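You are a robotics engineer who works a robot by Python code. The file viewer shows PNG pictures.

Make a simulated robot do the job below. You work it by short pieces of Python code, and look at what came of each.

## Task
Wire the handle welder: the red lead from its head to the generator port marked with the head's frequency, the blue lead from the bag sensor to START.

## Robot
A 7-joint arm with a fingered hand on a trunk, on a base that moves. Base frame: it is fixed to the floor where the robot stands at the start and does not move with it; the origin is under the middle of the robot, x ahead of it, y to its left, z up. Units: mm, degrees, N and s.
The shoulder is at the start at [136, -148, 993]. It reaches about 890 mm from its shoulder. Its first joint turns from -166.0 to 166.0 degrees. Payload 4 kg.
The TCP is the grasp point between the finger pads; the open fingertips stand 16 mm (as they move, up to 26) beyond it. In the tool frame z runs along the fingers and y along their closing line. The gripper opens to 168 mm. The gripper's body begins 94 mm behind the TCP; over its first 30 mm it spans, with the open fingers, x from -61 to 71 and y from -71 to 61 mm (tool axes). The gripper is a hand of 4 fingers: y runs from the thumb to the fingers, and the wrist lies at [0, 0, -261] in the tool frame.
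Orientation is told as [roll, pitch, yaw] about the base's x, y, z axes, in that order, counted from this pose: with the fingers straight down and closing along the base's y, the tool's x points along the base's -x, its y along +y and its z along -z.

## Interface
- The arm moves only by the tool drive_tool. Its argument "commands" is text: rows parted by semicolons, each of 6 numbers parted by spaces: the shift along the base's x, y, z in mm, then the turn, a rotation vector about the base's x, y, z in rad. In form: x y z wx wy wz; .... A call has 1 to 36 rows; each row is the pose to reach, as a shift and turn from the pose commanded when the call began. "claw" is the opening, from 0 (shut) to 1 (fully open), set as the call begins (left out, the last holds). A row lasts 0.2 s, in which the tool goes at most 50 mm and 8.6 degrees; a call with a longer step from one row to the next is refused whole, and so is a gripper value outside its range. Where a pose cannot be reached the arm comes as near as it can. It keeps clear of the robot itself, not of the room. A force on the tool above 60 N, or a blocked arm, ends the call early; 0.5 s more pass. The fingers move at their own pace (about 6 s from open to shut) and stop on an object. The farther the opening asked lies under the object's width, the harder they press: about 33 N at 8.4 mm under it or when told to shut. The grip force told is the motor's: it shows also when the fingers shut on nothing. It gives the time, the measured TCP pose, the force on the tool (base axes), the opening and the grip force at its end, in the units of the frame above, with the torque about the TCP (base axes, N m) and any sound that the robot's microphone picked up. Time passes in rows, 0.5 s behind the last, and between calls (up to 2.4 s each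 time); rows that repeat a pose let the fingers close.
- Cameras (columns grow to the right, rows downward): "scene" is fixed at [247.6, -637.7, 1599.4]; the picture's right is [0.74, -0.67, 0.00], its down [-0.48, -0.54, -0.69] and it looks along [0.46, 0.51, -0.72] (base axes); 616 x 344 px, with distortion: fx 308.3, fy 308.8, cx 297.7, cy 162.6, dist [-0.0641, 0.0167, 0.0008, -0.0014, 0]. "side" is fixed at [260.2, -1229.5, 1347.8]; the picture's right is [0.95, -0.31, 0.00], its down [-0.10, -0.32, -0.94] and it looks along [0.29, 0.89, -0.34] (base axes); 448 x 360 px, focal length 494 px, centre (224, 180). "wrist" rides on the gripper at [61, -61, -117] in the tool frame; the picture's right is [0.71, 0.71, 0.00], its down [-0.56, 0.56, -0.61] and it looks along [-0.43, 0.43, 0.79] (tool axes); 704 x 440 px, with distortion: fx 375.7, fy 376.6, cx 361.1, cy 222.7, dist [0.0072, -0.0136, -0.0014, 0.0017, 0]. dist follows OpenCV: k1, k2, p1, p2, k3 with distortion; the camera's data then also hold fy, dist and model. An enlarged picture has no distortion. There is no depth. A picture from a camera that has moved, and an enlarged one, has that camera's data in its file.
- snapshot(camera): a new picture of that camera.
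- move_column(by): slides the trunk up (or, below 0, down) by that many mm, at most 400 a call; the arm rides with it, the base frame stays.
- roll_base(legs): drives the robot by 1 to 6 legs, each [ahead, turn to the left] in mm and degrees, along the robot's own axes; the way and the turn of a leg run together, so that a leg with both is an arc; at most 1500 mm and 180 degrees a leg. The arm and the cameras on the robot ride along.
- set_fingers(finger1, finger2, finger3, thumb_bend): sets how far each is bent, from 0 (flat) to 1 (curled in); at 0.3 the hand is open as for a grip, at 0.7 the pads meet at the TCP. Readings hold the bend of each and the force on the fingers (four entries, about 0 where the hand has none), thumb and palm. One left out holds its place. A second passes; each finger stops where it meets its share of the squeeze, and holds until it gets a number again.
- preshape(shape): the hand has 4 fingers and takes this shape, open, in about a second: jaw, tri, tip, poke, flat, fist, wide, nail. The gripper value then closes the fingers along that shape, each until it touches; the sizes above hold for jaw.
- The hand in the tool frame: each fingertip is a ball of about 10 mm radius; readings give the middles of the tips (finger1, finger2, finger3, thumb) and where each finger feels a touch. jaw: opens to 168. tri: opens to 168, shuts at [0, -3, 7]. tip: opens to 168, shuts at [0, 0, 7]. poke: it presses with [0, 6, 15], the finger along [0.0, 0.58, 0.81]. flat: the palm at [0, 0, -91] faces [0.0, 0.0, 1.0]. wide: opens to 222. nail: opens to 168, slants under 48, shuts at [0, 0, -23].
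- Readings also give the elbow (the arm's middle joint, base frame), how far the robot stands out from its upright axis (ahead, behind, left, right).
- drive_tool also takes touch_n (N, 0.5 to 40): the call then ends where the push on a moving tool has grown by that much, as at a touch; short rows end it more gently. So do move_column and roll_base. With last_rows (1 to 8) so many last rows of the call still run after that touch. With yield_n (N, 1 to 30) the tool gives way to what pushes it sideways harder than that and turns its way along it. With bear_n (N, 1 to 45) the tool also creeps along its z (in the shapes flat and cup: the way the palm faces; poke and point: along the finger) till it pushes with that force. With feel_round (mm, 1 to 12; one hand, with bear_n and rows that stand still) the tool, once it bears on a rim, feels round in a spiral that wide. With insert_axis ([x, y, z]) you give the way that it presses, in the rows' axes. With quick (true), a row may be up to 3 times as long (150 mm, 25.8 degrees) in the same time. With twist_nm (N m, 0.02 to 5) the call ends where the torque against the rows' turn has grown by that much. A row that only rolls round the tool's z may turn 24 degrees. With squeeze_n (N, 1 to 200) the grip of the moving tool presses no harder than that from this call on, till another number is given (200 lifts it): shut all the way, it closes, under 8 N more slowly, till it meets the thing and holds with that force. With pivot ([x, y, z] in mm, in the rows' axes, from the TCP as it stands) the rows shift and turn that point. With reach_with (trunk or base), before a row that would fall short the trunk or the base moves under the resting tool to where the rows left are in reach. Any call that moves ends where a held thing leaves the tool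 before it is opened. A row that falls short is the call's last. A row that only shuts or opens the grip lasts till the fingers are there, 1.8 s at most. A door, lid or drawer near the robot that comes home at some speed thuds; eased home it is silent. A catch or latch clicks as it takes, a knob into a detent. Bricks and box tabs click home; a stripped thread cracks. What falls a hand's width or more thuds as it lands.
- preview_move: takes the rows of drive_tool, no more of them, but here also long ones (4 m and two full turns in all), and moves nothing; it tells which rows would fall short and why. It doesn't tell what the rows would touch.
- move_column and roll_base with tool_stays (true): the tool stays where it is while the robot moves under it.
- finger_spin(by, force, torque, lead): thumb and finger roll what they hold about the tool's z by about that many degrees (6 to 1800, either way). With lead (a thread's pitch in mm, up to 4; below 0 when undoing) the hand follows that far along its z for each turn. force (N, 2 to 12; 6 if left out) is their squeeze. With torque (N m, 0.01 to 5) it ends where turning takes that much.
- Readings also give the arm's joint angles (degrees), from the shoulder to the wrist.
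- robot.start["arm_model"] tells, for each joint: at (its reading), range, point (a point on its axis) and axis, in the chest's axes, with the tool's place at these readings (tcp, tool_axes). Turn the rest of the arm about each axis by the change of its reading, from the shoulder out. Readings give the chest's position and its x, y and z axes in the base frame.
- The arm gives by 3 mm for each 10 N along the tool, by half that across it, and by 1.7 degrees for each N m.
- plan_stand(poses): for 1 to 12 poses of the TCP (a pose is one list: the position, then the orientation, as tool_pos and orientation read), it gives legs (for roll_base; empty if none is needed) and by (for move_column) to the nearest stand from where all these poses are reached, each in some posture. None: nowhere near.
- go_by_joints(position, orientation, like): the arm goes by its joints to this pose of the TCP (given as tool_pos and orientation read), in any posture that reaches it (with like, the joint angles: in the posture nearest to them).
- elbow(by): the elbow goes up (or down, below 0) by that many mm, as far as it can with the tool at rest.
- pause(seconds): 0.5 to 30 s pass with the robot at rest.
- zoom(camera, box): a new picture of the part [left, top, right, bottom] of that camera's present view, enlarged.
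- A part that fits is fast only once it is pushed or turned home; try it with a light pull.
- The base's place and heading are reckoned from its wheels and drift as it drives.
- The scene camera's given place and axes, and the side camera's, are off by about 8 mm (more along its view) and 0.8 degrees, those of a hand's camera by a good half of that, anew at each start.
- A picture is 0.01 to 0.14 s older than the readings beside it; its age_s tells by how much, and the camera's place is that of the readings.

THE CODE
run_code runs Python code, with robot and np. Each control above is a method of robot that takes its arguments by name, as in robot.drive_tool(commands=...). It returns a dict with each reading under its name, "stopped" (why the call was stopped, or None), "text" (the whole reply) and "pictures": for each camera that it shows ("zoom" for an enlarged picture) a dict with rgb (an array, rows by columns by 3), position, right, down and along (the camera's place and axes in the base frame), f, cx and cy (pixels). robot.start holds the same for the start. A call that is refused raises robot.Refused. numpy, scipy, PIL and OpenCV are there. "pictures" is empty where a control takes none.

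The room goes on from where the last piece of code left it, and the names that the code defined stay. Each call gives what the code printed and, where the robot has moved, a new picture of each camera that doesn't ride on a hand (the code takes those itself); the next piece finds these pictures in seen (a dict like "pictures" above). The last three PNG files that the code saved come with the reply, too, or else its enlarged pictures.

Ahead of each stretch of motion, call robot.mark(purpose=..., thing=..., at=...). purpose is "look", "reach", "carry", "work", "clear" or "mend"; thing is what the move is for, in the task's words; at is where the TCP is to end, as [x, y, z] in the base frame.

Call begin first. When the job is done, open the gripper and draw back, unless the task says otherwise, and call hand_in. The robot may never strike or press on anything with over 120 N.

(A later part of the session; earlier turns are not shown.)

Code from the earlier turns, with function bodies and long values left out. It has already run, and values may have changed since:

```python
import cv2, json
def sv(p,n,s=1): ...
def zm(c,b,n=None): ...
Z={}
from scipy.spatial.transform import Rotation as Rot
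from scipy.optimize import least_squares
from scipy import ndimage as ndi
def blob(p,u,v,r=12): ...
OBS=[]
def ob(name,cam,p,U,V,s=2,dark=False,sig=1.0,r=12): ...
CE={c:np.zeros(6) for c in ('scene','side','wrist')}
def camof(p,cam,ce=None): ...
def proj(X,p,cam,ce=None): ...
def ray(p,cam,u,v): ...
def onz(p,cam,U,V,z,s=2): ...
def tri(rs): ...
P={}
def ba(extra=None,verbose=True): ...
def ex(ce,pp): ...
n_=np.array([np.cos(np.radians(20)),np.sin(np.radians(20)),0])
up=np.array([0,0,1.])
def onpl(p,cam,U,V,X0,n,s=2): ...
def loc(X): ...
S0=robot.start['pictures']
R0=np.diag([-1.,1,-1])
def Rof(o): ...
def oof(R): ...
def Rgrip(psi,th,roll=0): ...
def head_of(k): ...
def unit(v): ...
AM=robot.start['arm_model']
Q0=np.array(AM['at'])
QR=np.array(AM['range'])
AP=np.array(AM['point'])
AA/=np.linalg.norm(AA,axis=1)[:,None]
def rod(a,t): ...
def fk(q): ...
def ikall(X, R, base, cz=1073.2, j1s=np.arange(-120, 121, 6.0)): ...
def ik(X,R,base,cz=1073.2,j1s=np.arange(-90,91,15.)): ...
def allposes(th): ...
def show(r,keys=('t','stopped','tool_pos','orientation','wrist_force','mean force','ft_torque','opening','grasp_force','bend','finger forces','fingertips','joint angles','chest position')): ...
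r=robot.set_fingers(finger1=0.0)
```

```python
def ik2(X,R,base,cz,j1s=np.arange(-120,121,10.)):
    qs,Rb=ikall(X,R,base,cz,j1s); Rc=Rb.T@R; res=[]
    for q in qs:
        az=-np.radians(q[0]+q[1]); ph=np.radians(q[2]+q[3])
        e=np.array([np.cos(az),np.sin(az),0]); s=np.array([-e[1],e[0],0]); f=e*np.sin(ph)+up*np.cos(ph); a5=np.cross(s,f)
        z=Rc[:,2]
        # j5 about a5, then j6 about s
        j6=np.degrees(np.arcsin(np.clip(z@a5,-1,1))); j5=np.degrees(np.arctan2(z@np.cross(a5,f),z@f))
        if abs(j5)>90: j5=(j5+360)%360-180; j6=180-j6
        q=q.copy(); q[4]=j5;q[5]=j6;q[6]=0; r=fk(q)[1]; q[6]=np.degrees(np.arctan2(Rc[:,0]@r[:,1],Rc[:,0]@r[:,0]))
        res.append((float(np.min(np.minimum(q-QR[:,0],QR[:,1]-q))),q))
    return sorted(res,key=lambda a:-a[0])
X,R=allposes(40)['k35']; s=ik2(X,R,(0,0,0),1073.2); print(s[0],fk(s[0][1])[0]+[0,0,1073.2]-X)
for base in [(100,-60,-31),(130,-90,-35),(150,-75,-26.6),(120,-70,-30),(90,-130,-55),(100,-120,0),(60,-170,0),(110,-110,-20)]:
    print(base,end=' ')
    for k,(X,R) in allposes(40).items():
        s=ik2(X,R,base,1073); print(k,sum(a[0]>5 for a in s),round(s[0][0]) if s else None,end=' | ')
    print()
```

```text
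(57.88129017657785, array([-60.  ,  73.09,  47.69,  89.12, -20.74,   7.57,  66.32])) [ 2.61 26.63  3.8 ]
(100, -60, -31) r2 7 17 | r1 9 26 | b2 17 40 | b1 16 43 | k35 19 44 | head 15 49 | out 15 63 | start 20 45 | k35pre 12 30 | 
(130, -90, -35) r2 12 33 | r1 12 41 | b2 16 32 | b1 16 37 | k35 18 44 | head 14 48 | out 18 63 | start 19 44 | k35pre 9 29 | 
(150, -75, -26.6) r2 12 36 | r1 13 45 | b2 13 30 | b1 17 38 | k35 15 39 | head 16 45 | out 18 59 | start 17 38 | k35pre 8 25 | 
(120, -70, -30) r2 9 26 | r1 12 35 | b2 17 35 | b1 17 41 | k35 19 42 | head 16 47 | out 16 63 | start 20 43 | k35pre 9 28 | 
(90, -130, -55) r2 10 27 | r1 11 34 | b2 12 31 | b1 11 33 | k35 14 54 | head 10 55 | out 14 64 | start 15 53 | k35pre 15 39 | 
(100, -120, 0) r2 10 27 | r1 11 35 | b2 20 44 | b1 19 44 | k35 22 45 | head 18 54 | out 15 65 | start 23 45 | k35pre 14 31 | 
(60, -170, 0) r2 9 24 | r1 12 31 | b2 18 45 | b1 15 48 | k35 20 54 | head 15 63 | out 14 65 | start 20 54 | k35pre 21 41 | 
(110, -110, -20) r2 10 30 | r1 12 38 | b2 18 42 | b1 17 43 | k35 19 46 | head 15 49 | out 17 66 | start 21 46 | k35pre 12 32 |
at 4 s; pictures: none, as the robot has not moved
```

```python
ST={}
def upd(r,pr=True):
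    if 'tool_pos' in r: ST['X']=np.array(r['tool_pos'],float); ST['R']=Rof(r['orientation']); ST['r']=r
    if pr: show(r)
    return r
def rows_for(wps,vmax=36,wmax=7.0,rnd=25):
    X0,Rs=ST['X'],ST['R']; pts=[X0]+[np.array(w[0],float) for w in wps]; Rr=[Rs]
    for w in wps: Rr.append(w[1] if len(w)>1 and w[1] is not None else Rr[-1])
    V=np.array([np.r_[p-X0,Rot.from_matrix(R@Rs.T).as_rotvec()] for p,R in zip(pts,Rr)])
    D=[V[0]]
    for i in range(len(V)-1):
        dR=Rot.from_matrix(Rr[i+1]@Rr[i].T).as_rotvec()
        m=max(2,int(40*max(np.linalg.norm(pts[i+1]-pts[i])/vmax,np.degrees(np.linalg.norm(dR))/wmax)))
        for s in np.linspace(0,1,m+1)[1:]:
            D.append(np.r_[V[i,:3]*(1-s)+V[i+1,:3]*s,(Rot.from_rotvec(dR*s)*Rot.from_matrix(Rr[i]@Rs.T)).as_rotvec()])
    D=np.array(D)
    if len(wps)>1 and rnd:
        k=min(rnd,len(D)//3); E=np.vstack([2*D[0]-D[k:0:-1],D,2*D[-1]-D[-2:-k-2:-1]]); D=ndi.uniform_filter1d(E,2*k+1,axis=0)[k:-k]
    T=len(D)/40; N=max(2,int(np.ceil(T+2)))
    v=np.array([min(1,(i+.7)/2.5,(N-i-.4)/3) for i in range(N)]); s=np.cumsum(v)/v.sum()*(len(D)-1)
    return np.array([[np.interp(x,np.arange(len(D)),D[:,j]) for j in range(6)] for x in s])
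def txt(rows): return '; '.join(' '.join(f'{x:.2f}' for x in r[:3])+' '+' '.join(f'{x:.5f}' for x in (r[3:] if len(r)>3 else (0,0,0))) for r in rows)
def go(wps,vmax=36,wmax=7.0,hold=0,check=True,**kw):
    rows=rows_for(wps,vmax,wmax); rows=list(rows)+[rows[-1]]*hold; c=txt(rows)
    if check:
        pv=robot.preview_move(commands=c)['text']
        if not pv.startswith('every row'): print('NOT MOVED',pv); return None
    return upd(robot.drive_tool(commands=c,**kw))
TH=40
Rg=Rgrip(head_of('r2'),TH); G=P['r2e']+22*unit(P['r2t']-P['r2e'])
robot.mark(purpose='reach',thing='red lead plug',at=[float(x) for x in G-7*Rg[:,2]])
upd(robot.roll_base(legs=[[0,-35],[158,0]]))
pre=G-7*Rg[:,2]+up*45
r=go([(pre+up*70-Rg[:,2]*20,Rg),(pre,Rg)])
w=robot.snapshot(camera='wrist')['pictures']['wrist']; sv(w,'c.png',2)
```

```text
t: 7.0 | tool_pos: [245.6, -534.3, 1155.8] | orientation: [0.0, 0.0, -35.2] | wrist_force: [-1.0, -0.1, 0.2] | ft_torque: [0.0, -0.02, -0.03] | opening: 112.8 | grasp_force: 0.1 | bend: [0.06, 0.62, 1.0, 0.62] | finger forces: [0.0, 0.1, 0.0, 0.0, 0.0, 0.0] | fingertips: [[124.1, 0.0, -12.9], [0.6, 26.6, 7.3], [24.0, 0.2, -52.6], [-0.1, -26.6, 6.8]] | joint angles: [62.9, -28.1, -12.1, 93.3, -0.1, 98.9, -124.7] | robot x, y, heading: [132.6, -90.3, -35.1] | chest position: [131.2, -92.5, 1073.4]
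t: 11.1 | tool_pos: [597.5, -324.2, 850.9] | orientation: [0.0, 39.9, -71.4] | wrist_force: [-0.5, 0.1, 1.1] | ft_torque: [-0.01, 0.02, 0.02] | opening: 112.8 | grasp_force: 0.1 | bend: [0.06, 0.62, 1.0, 0.62] | finger forces: [0.1, 0.1, 0.0, 0.0, 0.0, 0.0] | fingertips: [[124.1, 0.0, -12.9], [0.6, 26.6, 7.3], [24.0, 0.2, -52.6], [-0.1, -25.8, 6.6]] | joint angles: [-45.6, 54.0, 68.8, 49.3, 65.1, 109.2, -131.9] | joints allow a turn about the tool's z of: [320.0, -60.0] | robot x, y, heading: [132.4, -90.2, -35.1] | chest position: [131.4, -92.1, 1072.1]
at 11 s; pictures: scene, side, c.png
```

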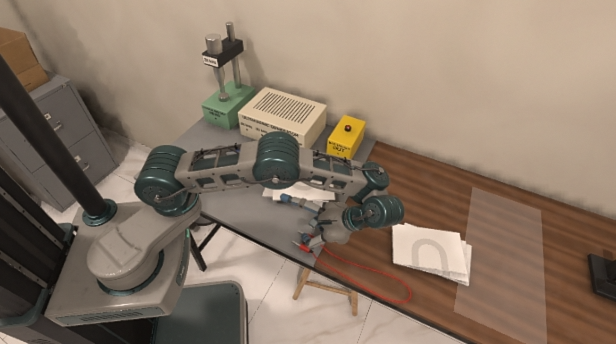

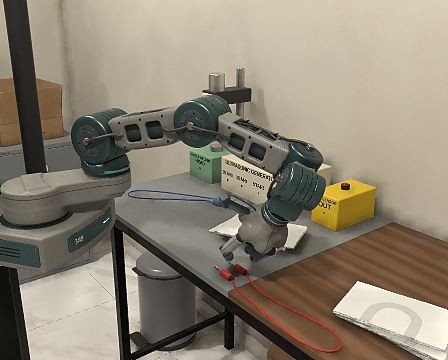

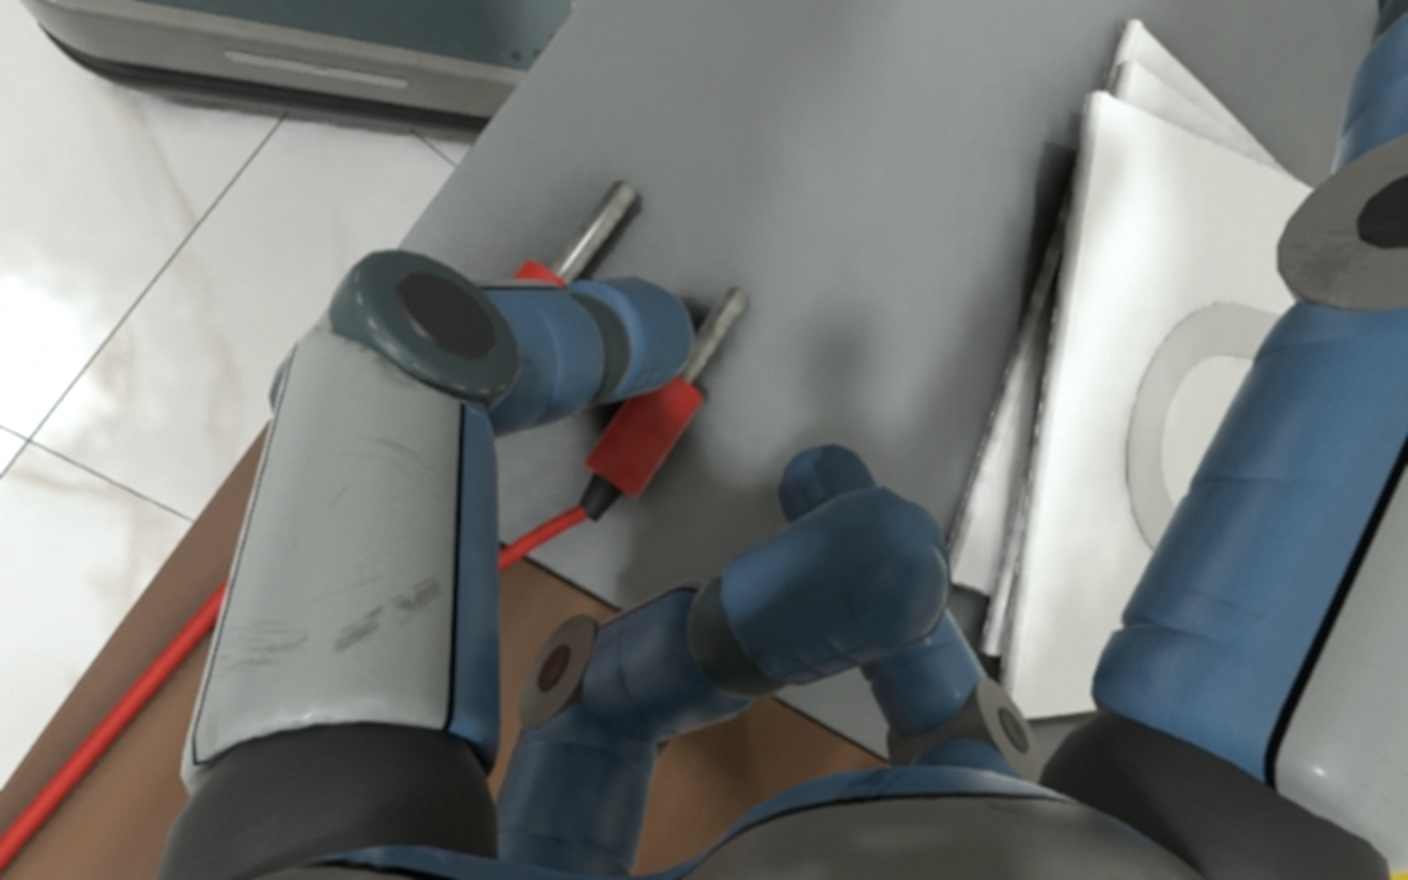

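```python
def T2W(x): return ST['X']+np.asarray(x)@ST['R'].T
def W2T(X): return (np.asarray(X)-ST['X'])@ST['R']
def ov(p,cam,name,pts={},tips=(1,3),s=2,lines=[],gam=1.0):
    rgb=(255*(np.asarray(p['rgb'])/255.)**gam).astype('uint8')
    im=cv2.resize(rgb[:,:,::-1].copy(),None,fx=s,fy=s,interpolation=cv2.INTER_CUBIC)
    c,R=camof(p,cam)
    def px(X): return np.round((proj(X,p,cam)*s-.5)*16).astype(np.int32)
    for i in tips:
        X=T2W(ST['r']['fingertips'][i]); d=unit(X-c); a=unit(np.cross(d,R[:,0])); b=np.cross(d,a)
        t=np.linspace(0,2*np.pi,40)[:,None]; cv2.polylines(im,[px(X+10*(a*np.cos(t)+b*np.sin(t)))],False,(0,255,255),1,cv2.LINE_AA,4)
    for k,X in pts.items():
        q=px(X); 
        if np.abs(q).max()<1e5: cv2.circle(im,tuple(map(int,q)),48,(0,255,0),1,cv2.LINE_AA,4); cv2.putText(im,k,(int(q[0]/16+8),int(q[1]/16-8)),0,.5,(0,255,0))
    for L in lines: cv2.polylines(im,[px(np.array(L))],False,(0,255,0),1,cv2.LINE_AA,4)
    cv2.imwrite(name,im)
BASEP={'side':S0['side'],'scene':S0['scene']}
SZ={'side':(448,360),'scene':(616,344),'wrist':(704,440)}
def zat(cam,X,mag=6):
    p=BASEP[cam] if cam!='wrist' else robot.snapshot(camera='wrist')['pictures']['wrist']
    u,v=proj(X,p,cam); W,H=SZ[cam]; w_,h_=W/mag,H/mag
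    l=int(np.clip(u-w_/2,0,W-w_)); t=int(np.clip(v-h_/2,0,H-h_))
    return zm(cam,[l,t,l+int(round(w_)),t+int(round(h_))])
Z['w1']=zm('wrist',[180,70,532,290]); Z['d1']=zat('side',G+up*25,5); Z['s1']=zat('scene',G+up*10)
pp={k:P[k] for k in ('r1t','r2t','r2e','r1e')}
ov(Z['w1'],'wrist','a.png',pp,gam=.7); ov(Z['d1'],'side','b.png',pp); ov(Z['s1'],'scene','c.png',pp)
print({k:v for k,v in Z['w1'].items() if k!='rgb'}, W2T(Z['w1']['position']))
```

```text
{'position': array([ 547.9, -371.5,  980.9]), 'right': array([0.5 , 0.74, 0.45]), 'down': array([ 0.79, -0.6 ,  0.12]), 'along': array([ 0.36,  0.3 , -0.88]), 'f': 751.8, 'cx': 363.0, 'cy': 305.4, 'age_s': 0.029} [  61.13  -62.1  -118.34]
at 11 s; pictures: a.png, b.png, c.png
```

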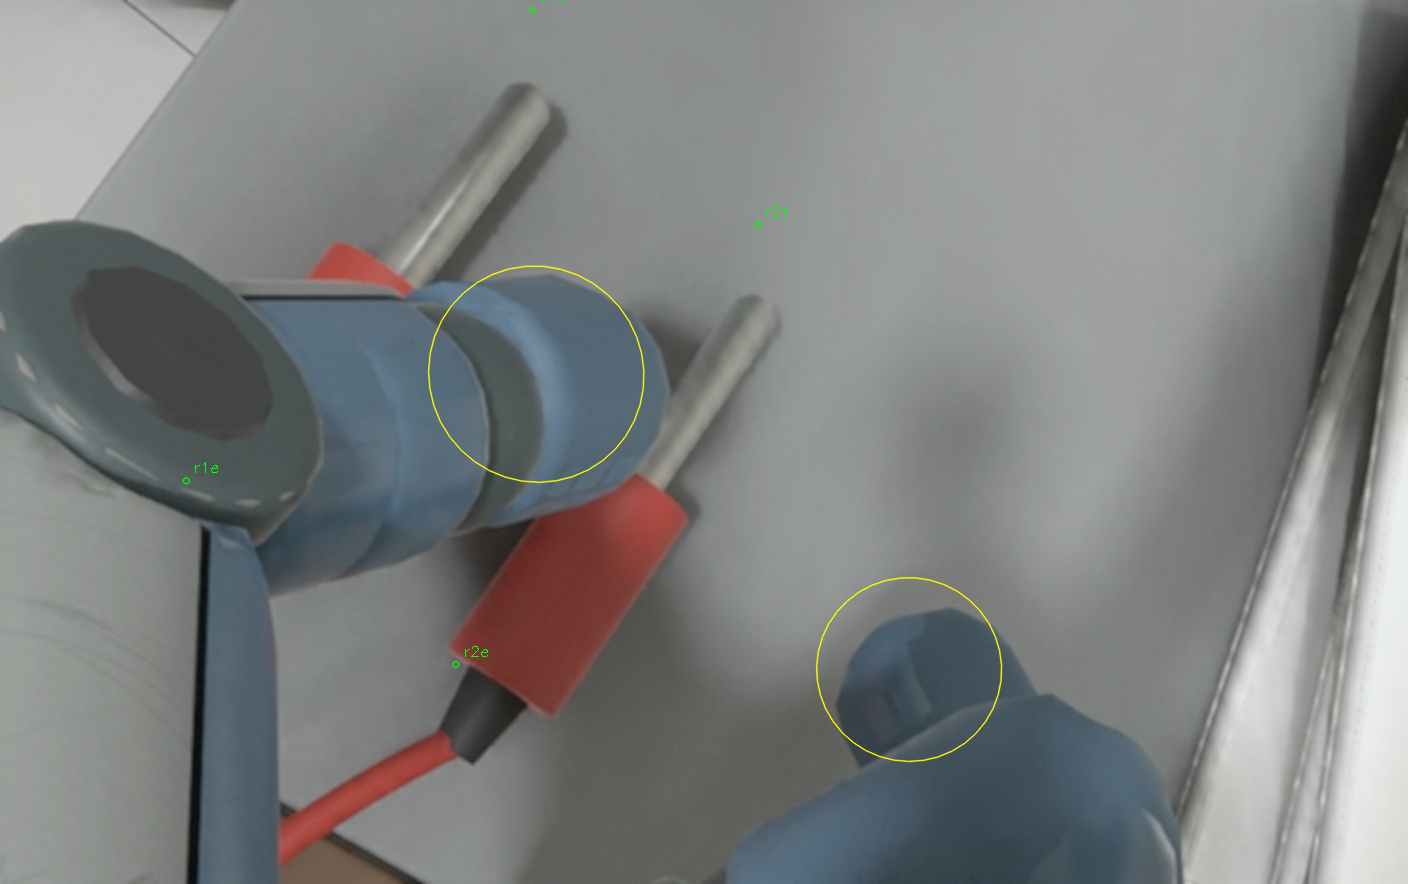

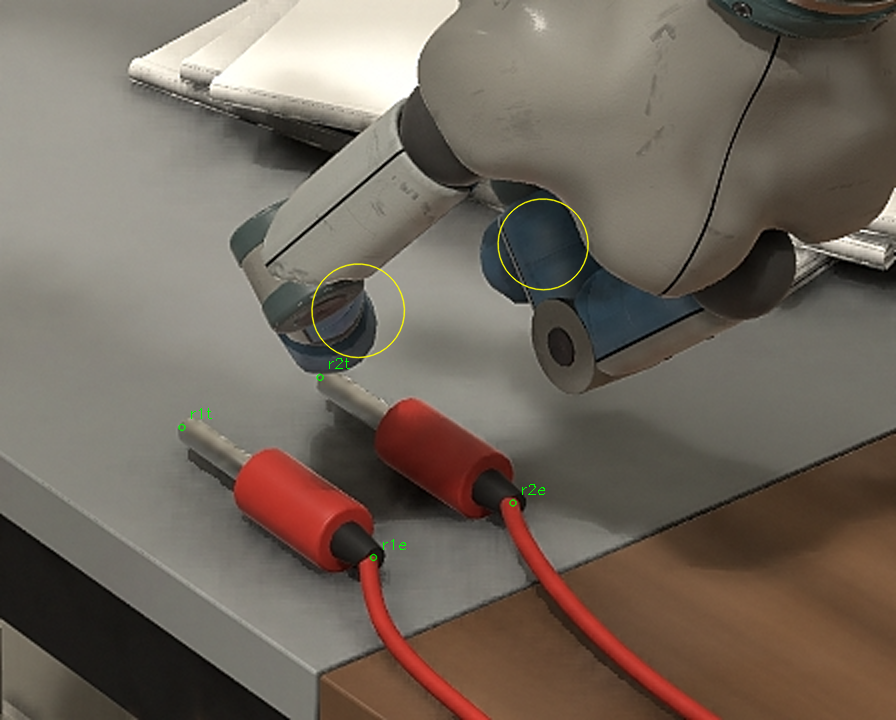

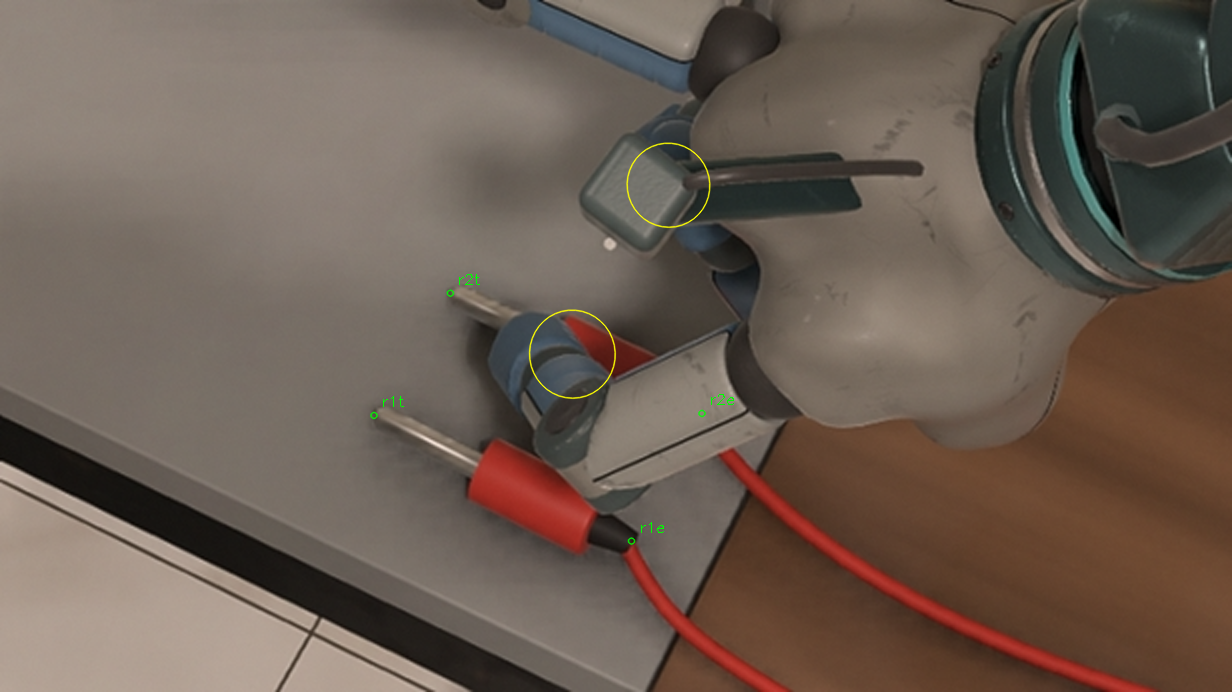

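```python
for o in OBS:
    if o[1]=='wrist': o[2]['pre']=True
KN=[]  # known points: (X, pre, cam, p,u,v,sig)
def kn(X,cam,p,U,V,pre=False,mm=1.0,s=2):
    KN.append((np.array(X),pre,cam,{k:p[k] for k in p if k!='rgb'},U/s,V/s,mm*p['f']/np.linalg.norm(X-p['position'])))
ft=ST['r']['fingertips']; f2=T2W([0,26.4,7]); th_=T2W([0,-26.4,7])
kn(th_,'wrist',Z['w1'],560,385,mm=.7);kn(f2,'wrist',Z['w1'],932,699,mm=.7)
kn(th_,'side',Z['d1'],331,327);kn(f2,'side',Z['d1'],526,258);kn(th_,'scene',Z['s1'],532,355)
Xs=np.array(robot.start['tool_pos']);Rs_=Rof(robot.start['orientation'])
for t,(U,V) in zip([[93.5,0,7],[0,-93.5,7],[-93.5,0,7],[0,93.5,7]],[(163,626),(494,673),(746,592),(428,555)]): kn(Xs+Rs_@t,'side',Z['d_hand'],U,V,True)
for t,(U,V) in zip([[93.5,0,7],[0,-93.5,7],[-93.5,0,7]],[(347,604),(796,618),(870,268)]): kn(Xs+Rs_@t,'scene',Z['s_hand'],U,V,True)
for n,U,V in [('r1t',532,93),('r2t',762,303),('r2e',457,747)]: ob(n,'wrist',Z['w1'],U,V,sig=2.5)
ODO=np.zeros(3); OC=np.array([130.,-90,0])
def ba(extra=None,verbose=True,only=None):
    global ODO
    names=sorted({o[0] for o in OBS}); names=[n for n in names if sum(o[0]==n for o in OBS)>1]
    X0=[P[n] if n in P else tri([ray(o[2],o[1],o[3],o[4]) for o in OBS if o[0]==n])[0] for n in names]
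    cs=['scene','side','wrist']
    sg={'scene':np.array([6,6,9,.6,.6,.6]),'side':np.array([8,5,9,.6,.6,.6]),'wrist':np.array([2.5,2.5,4,.3,.3,.3])}
    def un(x): return {c:x[6*i:6*i+6] for i,c in enumerate(cs)},x[18:21],{n:x[21+3*i:24+3*i] for i,n in enumerate(names)}
    def res(ce,od,pp):
        Ro=rod(up,np.radians(od[2])); to=np.r_[od[:2],0]; r=[];k=[]
        for n,c,p,u,v,s in OBS:
            if n in pp: X=pp[n]; X=Ro@(X-OC)+OC+to if p.get('pre') else X; r.append((n,(proj(X,p,c,ce)-[u,v]),s))
        for X,pre,c,p,u,v,s in KN:
            X=Ro.T@(X-OC-to)+OC if pre else X; k.append((proj(X,p,c,ce)-[u,v])/s)
        return r,k
    def f(x):
        ce,od,pp=un(x); a,k=res(ce,od,pp); r=[ce[c]/sg[c] for c in cs]+[od/[5,5,1]]+[e/s for n,e,s in a]+k
        if extra: r.append(np.array(extra(ce,pp)))
        return np.concatenate(r)
    s=least_squares(f,np.concatenate([CE[c] for c in cs]+[ODO]+X0),loss='soft_l1',f_scale=2)
    ce,ODO,pp=un(s.x); CE.update(ce); P.update(pp)
    sd=np.sqrt(np.diag(np.linalg.inv(s.jac.T@s.jac))); sce,so,spp=un(sd); a,k=res(ce,ODO,pp)
    if verbose:
        for c in cs: print(c,ce[c],sce[c])
        print('odo',ODO,so,'known',[round(float(np.linalg.norm(x)),1) for x in k])
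        for n in names:
            if only is None or n in only: print(n,pp[n],spp[n],[round(float(np.linalg.norm(e)),1) for m,e,_ in a if m==n])
ba(ex)
print(head_of('r2'), np.degrees(np.arctan2(*(P['head']-P['alarm'])[[1,0]]))-90)
ov(Z['w1'],'wrist','a.png',{k:P[k] for k in pp},gam=.7)
```

```text
scene [3.54 0.39 1.94 0.38 0.67 0.21] [3.16 2.57 2.33 0.17 0.21 0.24]
side [ 4.56 -3.8   3.97  0.48 -0.05 -0.37] [4.49 2.1  2.88 0.11 0.25 0.17]
wrist [-2.35 -2.46 -1.55  0.09 -0.26  0.05] [0.74 0.75 1.47 0.16 0.2  0.18]
odo [-5.21  2.44  0.08] [1.83 2.23 0.3 ] known [1.6, 1.1, 1.0, 1.6, 0.4, 1.1, 0.8, 0.2, 1.7, 1.1, 1.7, 0.8]
alarm [800.22 -39.93 840.58] [1.82 1.93 1.48] [0.3, 0.3, 0.2]
b1e [672.58  91.37 807.53] [2.25 2.35 1.53] [0.5, 0.4, 0.1]
b1t [718.21  62.95 807.24] [2.18 2.26 1.54] [0.4, 0.3, 0.4]
b2e [652.22  58.92 806.98] [2.08 2.19 1.58] [0.4, 0.2, 0.4]
b2t [697.53  30.27 807.22] [2.01 2.09 1.58] [0.3, 0.0, 0.2]
head [677.57 296.46 840.82] [3.28 3.81 1.78] [0.3, 0.2, 0.5]
k20 [728.77 156.5  840.58] [2.58 2.54 1.48] [0.0, 0.0, 0.1]
k35 [751.92  92.87 840.6 ] [2.3  2.27 1.47] [0.1, 0.1, 0.1]
out [ 888.45 -166.64  840.34] [1.64 2.   1.62] [0.1, 0.1]
r1e [ 569.06 -364.79  808.82] [0.79 0.88 1.3 ] [1.0, 1.7, 0.5]
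r1t [ 546.91 -299.41  808.31] [0.69 0.89 1.28] [0.6, 1.0, 0.9, 3.3]
r2e [ 605.09 -352.45  808.85] [0.78 0.84 1.31] [1.2, 1.9, 0.5, 2.2]
r2t [ 583.19 -287.24  808.63] [0.76 0.94 1.33] [1.0, 1.4, 0.4, 2.2]
start [778.09  20.84 840.6 ] [2.01 2.06 1.47] [0.2, 0.2, 0.1]
108.5597682184702 20.031865796500682
at 11 s; pictures: a.png
```

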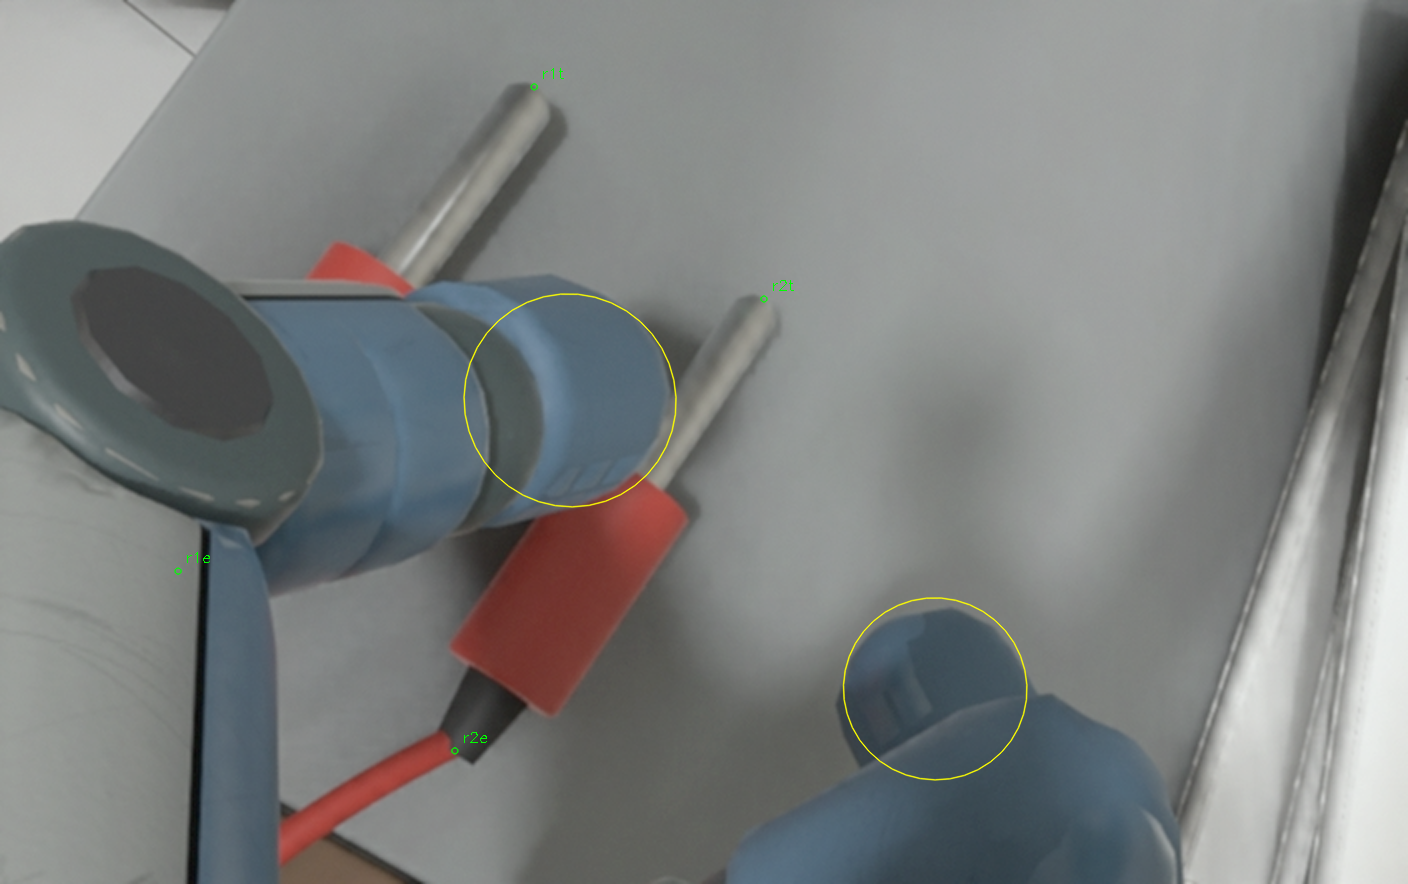

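```python
TZ=800
def axis_of(k): a=P[k+'t']-P[k+'e']; a[2]=0; return unit(a)
a=axis_of('r2'); Rg=Rgrip(head_of('r2'),TH); G=(P['r2e']+P['r2t'])/2-12.5*a; G[2]=TZ
yv=Rg[:,1]
def tcp(B,R): return B-7*R[:,2]
robot.mark(purpose='reach',thing='red lead plug',at=[float(x) for x in tcp(G+7*yv+10*up,Rg)])
upd(robot.set_fingers(finger2=0.64,thumb_bend=0.64))
r=go([(tcp(G+3.3*yv+32*up,Rg),Rg),(tcp(G+3.3*yv+19*up,Rg),Rg)],vmax=10)
Z['w2']=zm('wrist',[180,70,532,290]); Z['d2']=zat('side',G+up*15,6)
pp={k:P[k] for k in pp}
ov(Z['w2'],'wrist','a.png',pp,gam=.7); ov(Z['d2'],'side','b.png',pp); print(tcp(G+3.3*yv+19*up,Rg))
```

```text
t: 11.9 | tool_pos: [597.5, -324.3, 851.1] | orientation: [-0.1, 39.9, -71.4] | wrist_force: [0.8, -0.3, 0.6] | mean force: [-0.16, -0.04, 0.22] | ft_torque: [0.03, -0.02, 0.02] | opening: 112.0 | grasp_force: 0.1 | bend: [0.06, 0.64, 1.0, 0.64] | finger forces: [0.1, 0.0, 0.1, 0.0, 0.1, 0.0] | fingertips: [[124.1, 0.0, -12.9], [-0.2, 21.9, 6.4], [24.0, 0.2, -52.6], [0.0, -22.4, 7.8]] | joint angles: [-45.5, 54.0, 68.8, 49.4, 65.1, 109.2, -131.8] | robot x, y, heading: [132.4, -90.2, -35.1] | chest position: [131.4, -92.1, 1072.1]
t: 13.4 | tool_pos: [602.0, -336.5, 825.3] | orientation: [-0.1, 39.9, -71.4] | wrist_force: [0.0, -0.5, 0.6] | ft_torque: [-0.03, -0.04, 0.01] | opening: 112.0 | grasp_force: 0.2 | bend: [0.06, 0.64, 1.0, 0.64] | finger forces: [0.0, 0.0, 0.0, 0.0, 0.0, 0.2] | fingertips: [[124.1, 0.0, -12.9], [-0.2, 21.9, 6.4], [24.0, 0.2, -52.6], [0.0, -22.4, 7.8]] | joint angles: [-41.6, 49.7, 74.5, 44.3, 67.2, 109.1, -133.7] | joints allow a turn about the tool's z of: [320.0, -60.0] | robot x, y, heading: [132.4, -90.2, -35.1] | chest position: [131.4, -92.1, 1072.6]
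[ 602.68 -334.91  824.36]
at 13 s; pictures: scene, side, a.png, b.png
```

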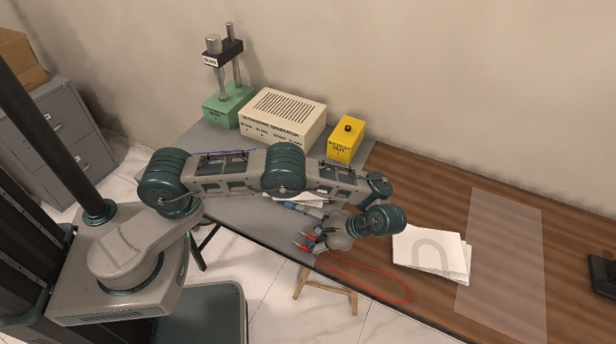

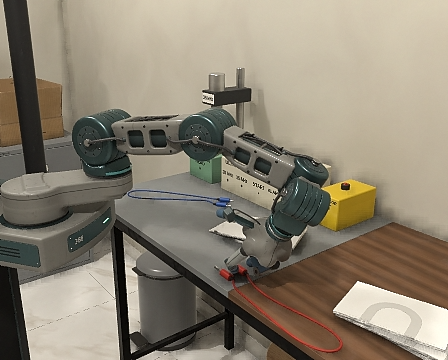

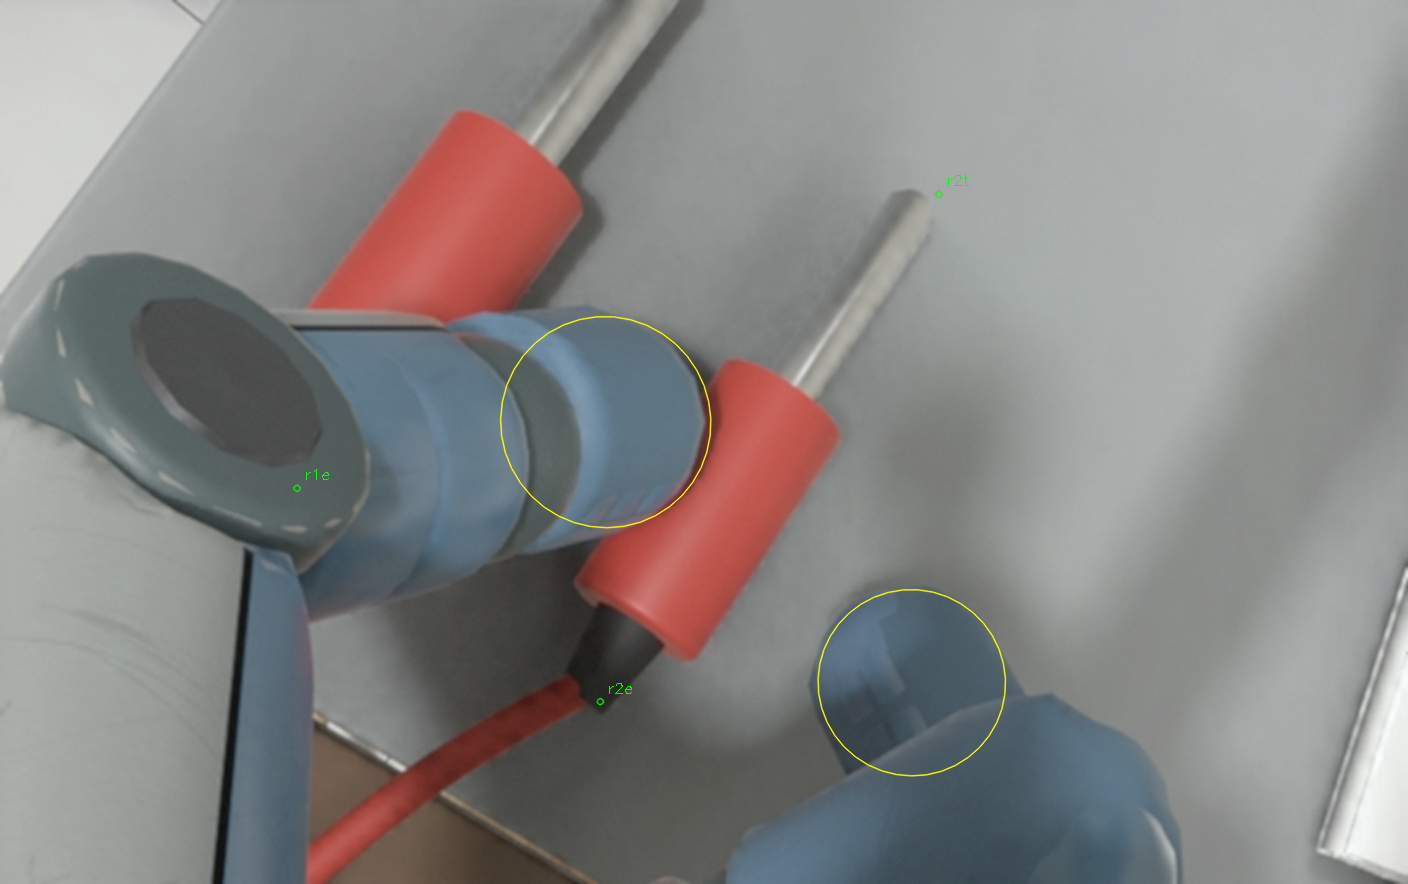

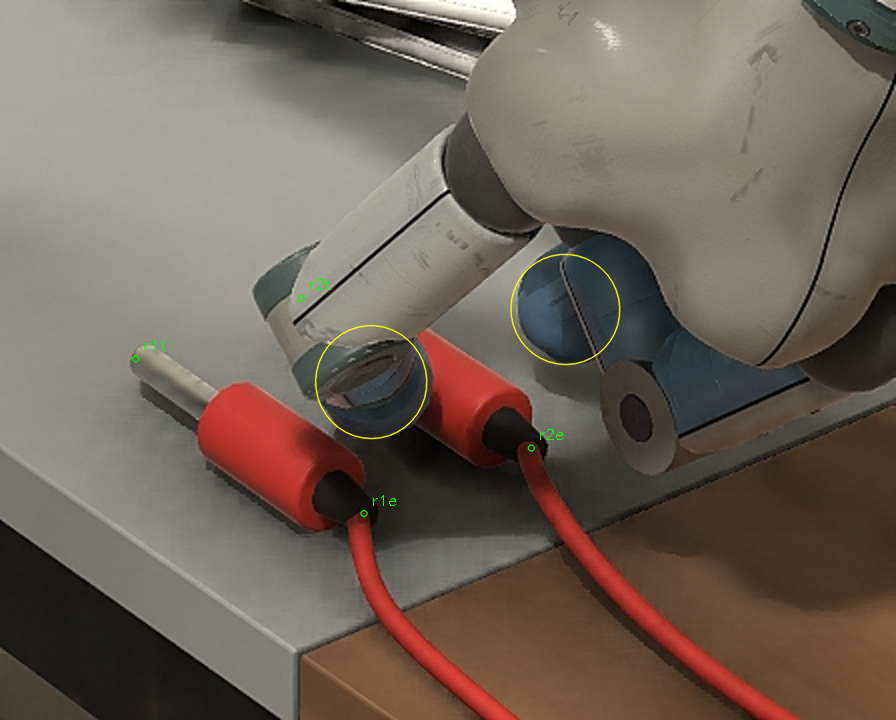

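```python
def camR(p): return np.stack([p['right'],p['down'],p['along']],1)
print(W2T(Z['w2']['position']),(S0['wrist']['position']-Xs)@Rs_)
np.set_printoptions(precision=4); print(ST['R'].T@camR(Z['w2'])); print(Rs_.T@camR(S0['wrist'])); np.set_printoptions(precision=2)
B=T2W([0,0,7])
for nm,U,V,z in [('tip',917,198,808.7),('rear',633,622,808.7),('front',783,397,808.7),('thumb',600,416,B[2]),('f2',908,681,B[2]),('r1front',521,160,808.7)]:
    X=onz(Z['w2'],'wrist',U,V,z)-B; print(nm,X@a,X@yv,X[2])
print(np.linalg.norm(onz(Z['w2'],'wrist',575,585,808.7)-onz(Z['w2'],'wrist',692,660,808.7)))
print(robot.preview_move(commands='0 0 0 0 0 0')['text'],[T2W(t) for t in ST['r']['fingertips']])
```

```text
[  60.36  -62.58 -116.66] [  63.91  -60.69 -116.29]
[[ 0.7068 -0.558  -0.4348]
 [ 0.7074  0.5563  0.4361]
 [-0.0014 -0.6158  0.788 ]]
[[ 0.7052 -0.5588 -0.4364]
 [ 0.709   0.5571  0.4324]
 [ 0.0016 -0.6144  0.789 ]]
tip 45.90546843170896 -4.132973865778062 -11.229852116506208
rear -11.748840939645138 -4.049172388164087 -11.229852116506208
front 17.92641237840732 -4.1618635054317465 -11.229852116506208
thumb 0.46700249342876193 -23.499472757599307 0.0
f2 -0.5141017694008669 21.67078856596733 0.0
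r1front 18.15641157802172 -41.47132203579571 -11.229852116506208
15.987160643585867
every row is in reach
fingertips at the last pose, as now bent (base frame): [[574.0, -255.0, 915.0], [622.0, -326.0, 820.0], [607.0, -351.0, 881.0], [580.0, -340.0, 820.0]] [array([ 574.29, -254.1 ,  914.8 ]), array([ 621.48, -325.75,  820.23]), array([ 607.17, -350.93,  881.05]), array([ 579.17, -338.93,  819.35])]
at 13 s; pictures: scene, side
```

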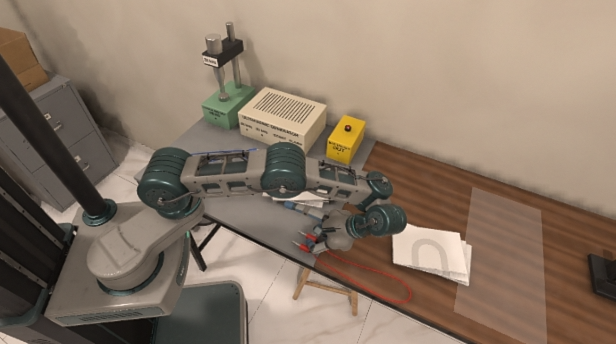

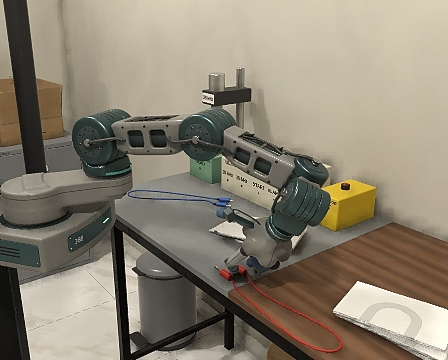

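```python
rows=[yv*1.2-up*2,yv*2.2-up*4,yv*3-up*6,yv*3.5-up*7.5]+[yv*4-up*d for d in (8.5,9.3,10.1,10.9,11.7,12.5,13.3)]
r=upd(robot.drive_tool(commands=txt(rows),touch_n=2.5))
print(T2W([0,0,7]))
Z['w3']=zm('wrist',[180,70,532,290]); Z['d3']=zat('side',G+up*15,6)
ov(Z['w3'],'wrist','a.png',gam=.7); ov(Z['d3'],'side','b.png')
```

```text
t: 15.2 | tool_pos: [606.0, -335.9, 817.2] | orientation: [-0.1, 39.9, -71.4] | wrist_force: [-0.1, -0.3, 1.3] | ft_torque: [-0.01, 0.04, 0.03] | opening: 112.0 | grasp_force: 0.6 | bend: [0.06, 0.64, 1.0, 0.64] | finger forces: [0.0, 0.3, 0.0, 0.0, 0.2, 0.1] | fingertips: [[124.1, 0.0, -12.9], [0.3, 22.9, 6.5], [24.0, 0.2, -52.6], [0.0, -22.4, 7.8]] | touch: [-, [-6.6, 23.5, 18.0], -, -] | joint angles: [-41.4, 49.0, 76.3, 42.3, 67.4, 109.4, -133.5] | joints allow a turn about the tool's z of: [320.0, -60.0] | robot x, y, heading: [132.4, -90.2, -35.1] | chest position: [131.4, -92.1, 1072.5] | stopped in row 7: the force on the tool changed by as much as was asked; the commanded pose now lies on the row's line, as far along as the tool got
[ 604.56 -331.65  811.83]
at 15 s; pictures: scene, side, a.png, b.png
```

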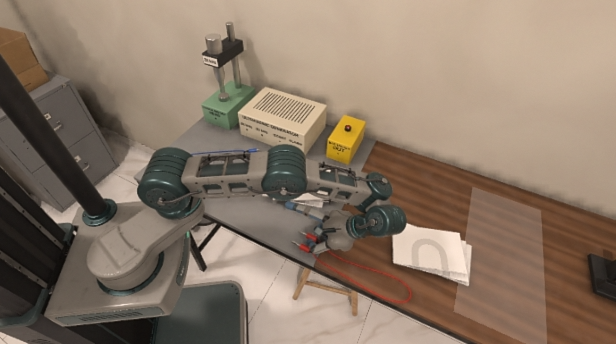

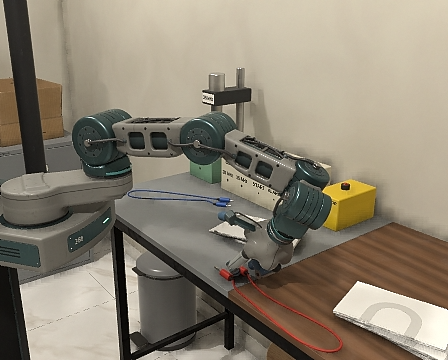

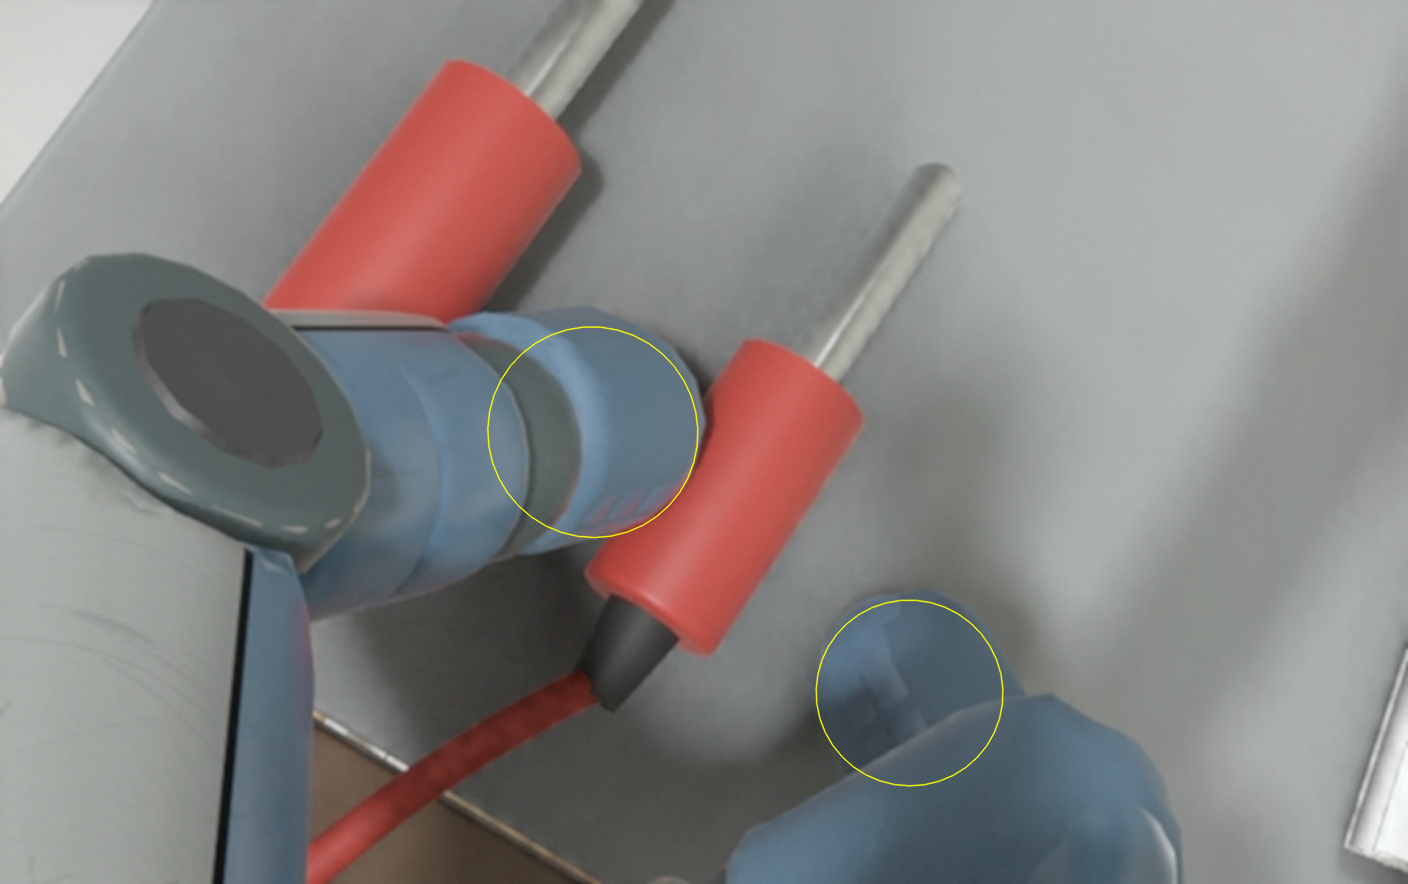

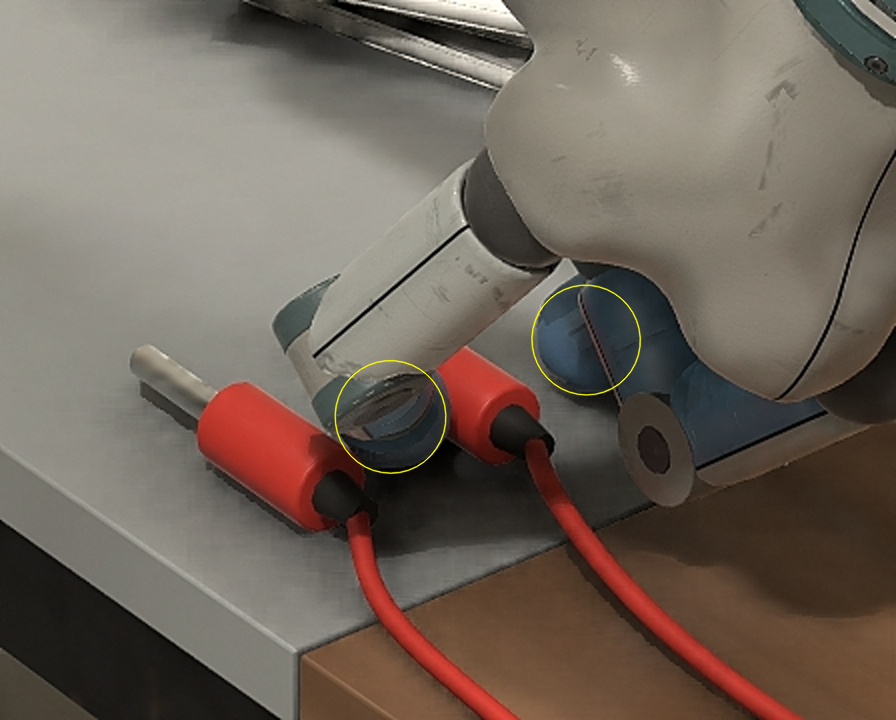

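```python
upd(robot.set_fingers(finger2=0.7,thumb_bend=0.7))
Z['w4']=zm('wrist',[180,70,532,290]); Z['d4']=zat('side',G+up*15,6)
ov(Z['w4'],'wrist','a.png',gam=.7); ov(Z['d4'],'side','b.png')
```

```text
t: 16.5 | tool_pos: [606.9, -336.5, 819.6] | orientation: [0.4, 40.0, -71.3] | wrist_force: [0.4, -0.9, 10.1] | mean force: [-0.41, -1.21, 6.05] | ft_torque: [0.09, -0.14, -0.07] | opening: 110.0 | grasp_force: 10.8 | bend: [0.06, 0.64, 1.0, 0.75] | finger forces: [0.0, 14.2, 0.0, 0.0, 6.9, 0.0] | fingertips: [[124.1, 0.0, -12.9], [0.0, 18.2, 11.8], [24.0, 0.2, -52.6], [-0.6, -6.6, 4.6]] | touch: [-, [-3.2, 16.4, 16.6], -, [-2.0, -2.3, 7.9]] | joint angles: [-41.1, 48.9, 75.8, 42.5, 67.1, 109.7, -133.4] | robot x, y, heading: [132.4, -90.2, -35.1] | chest position: [131.0, -92.0, 1072.6]
at 17 s; pictures: scene, side, a.png, b.png
```

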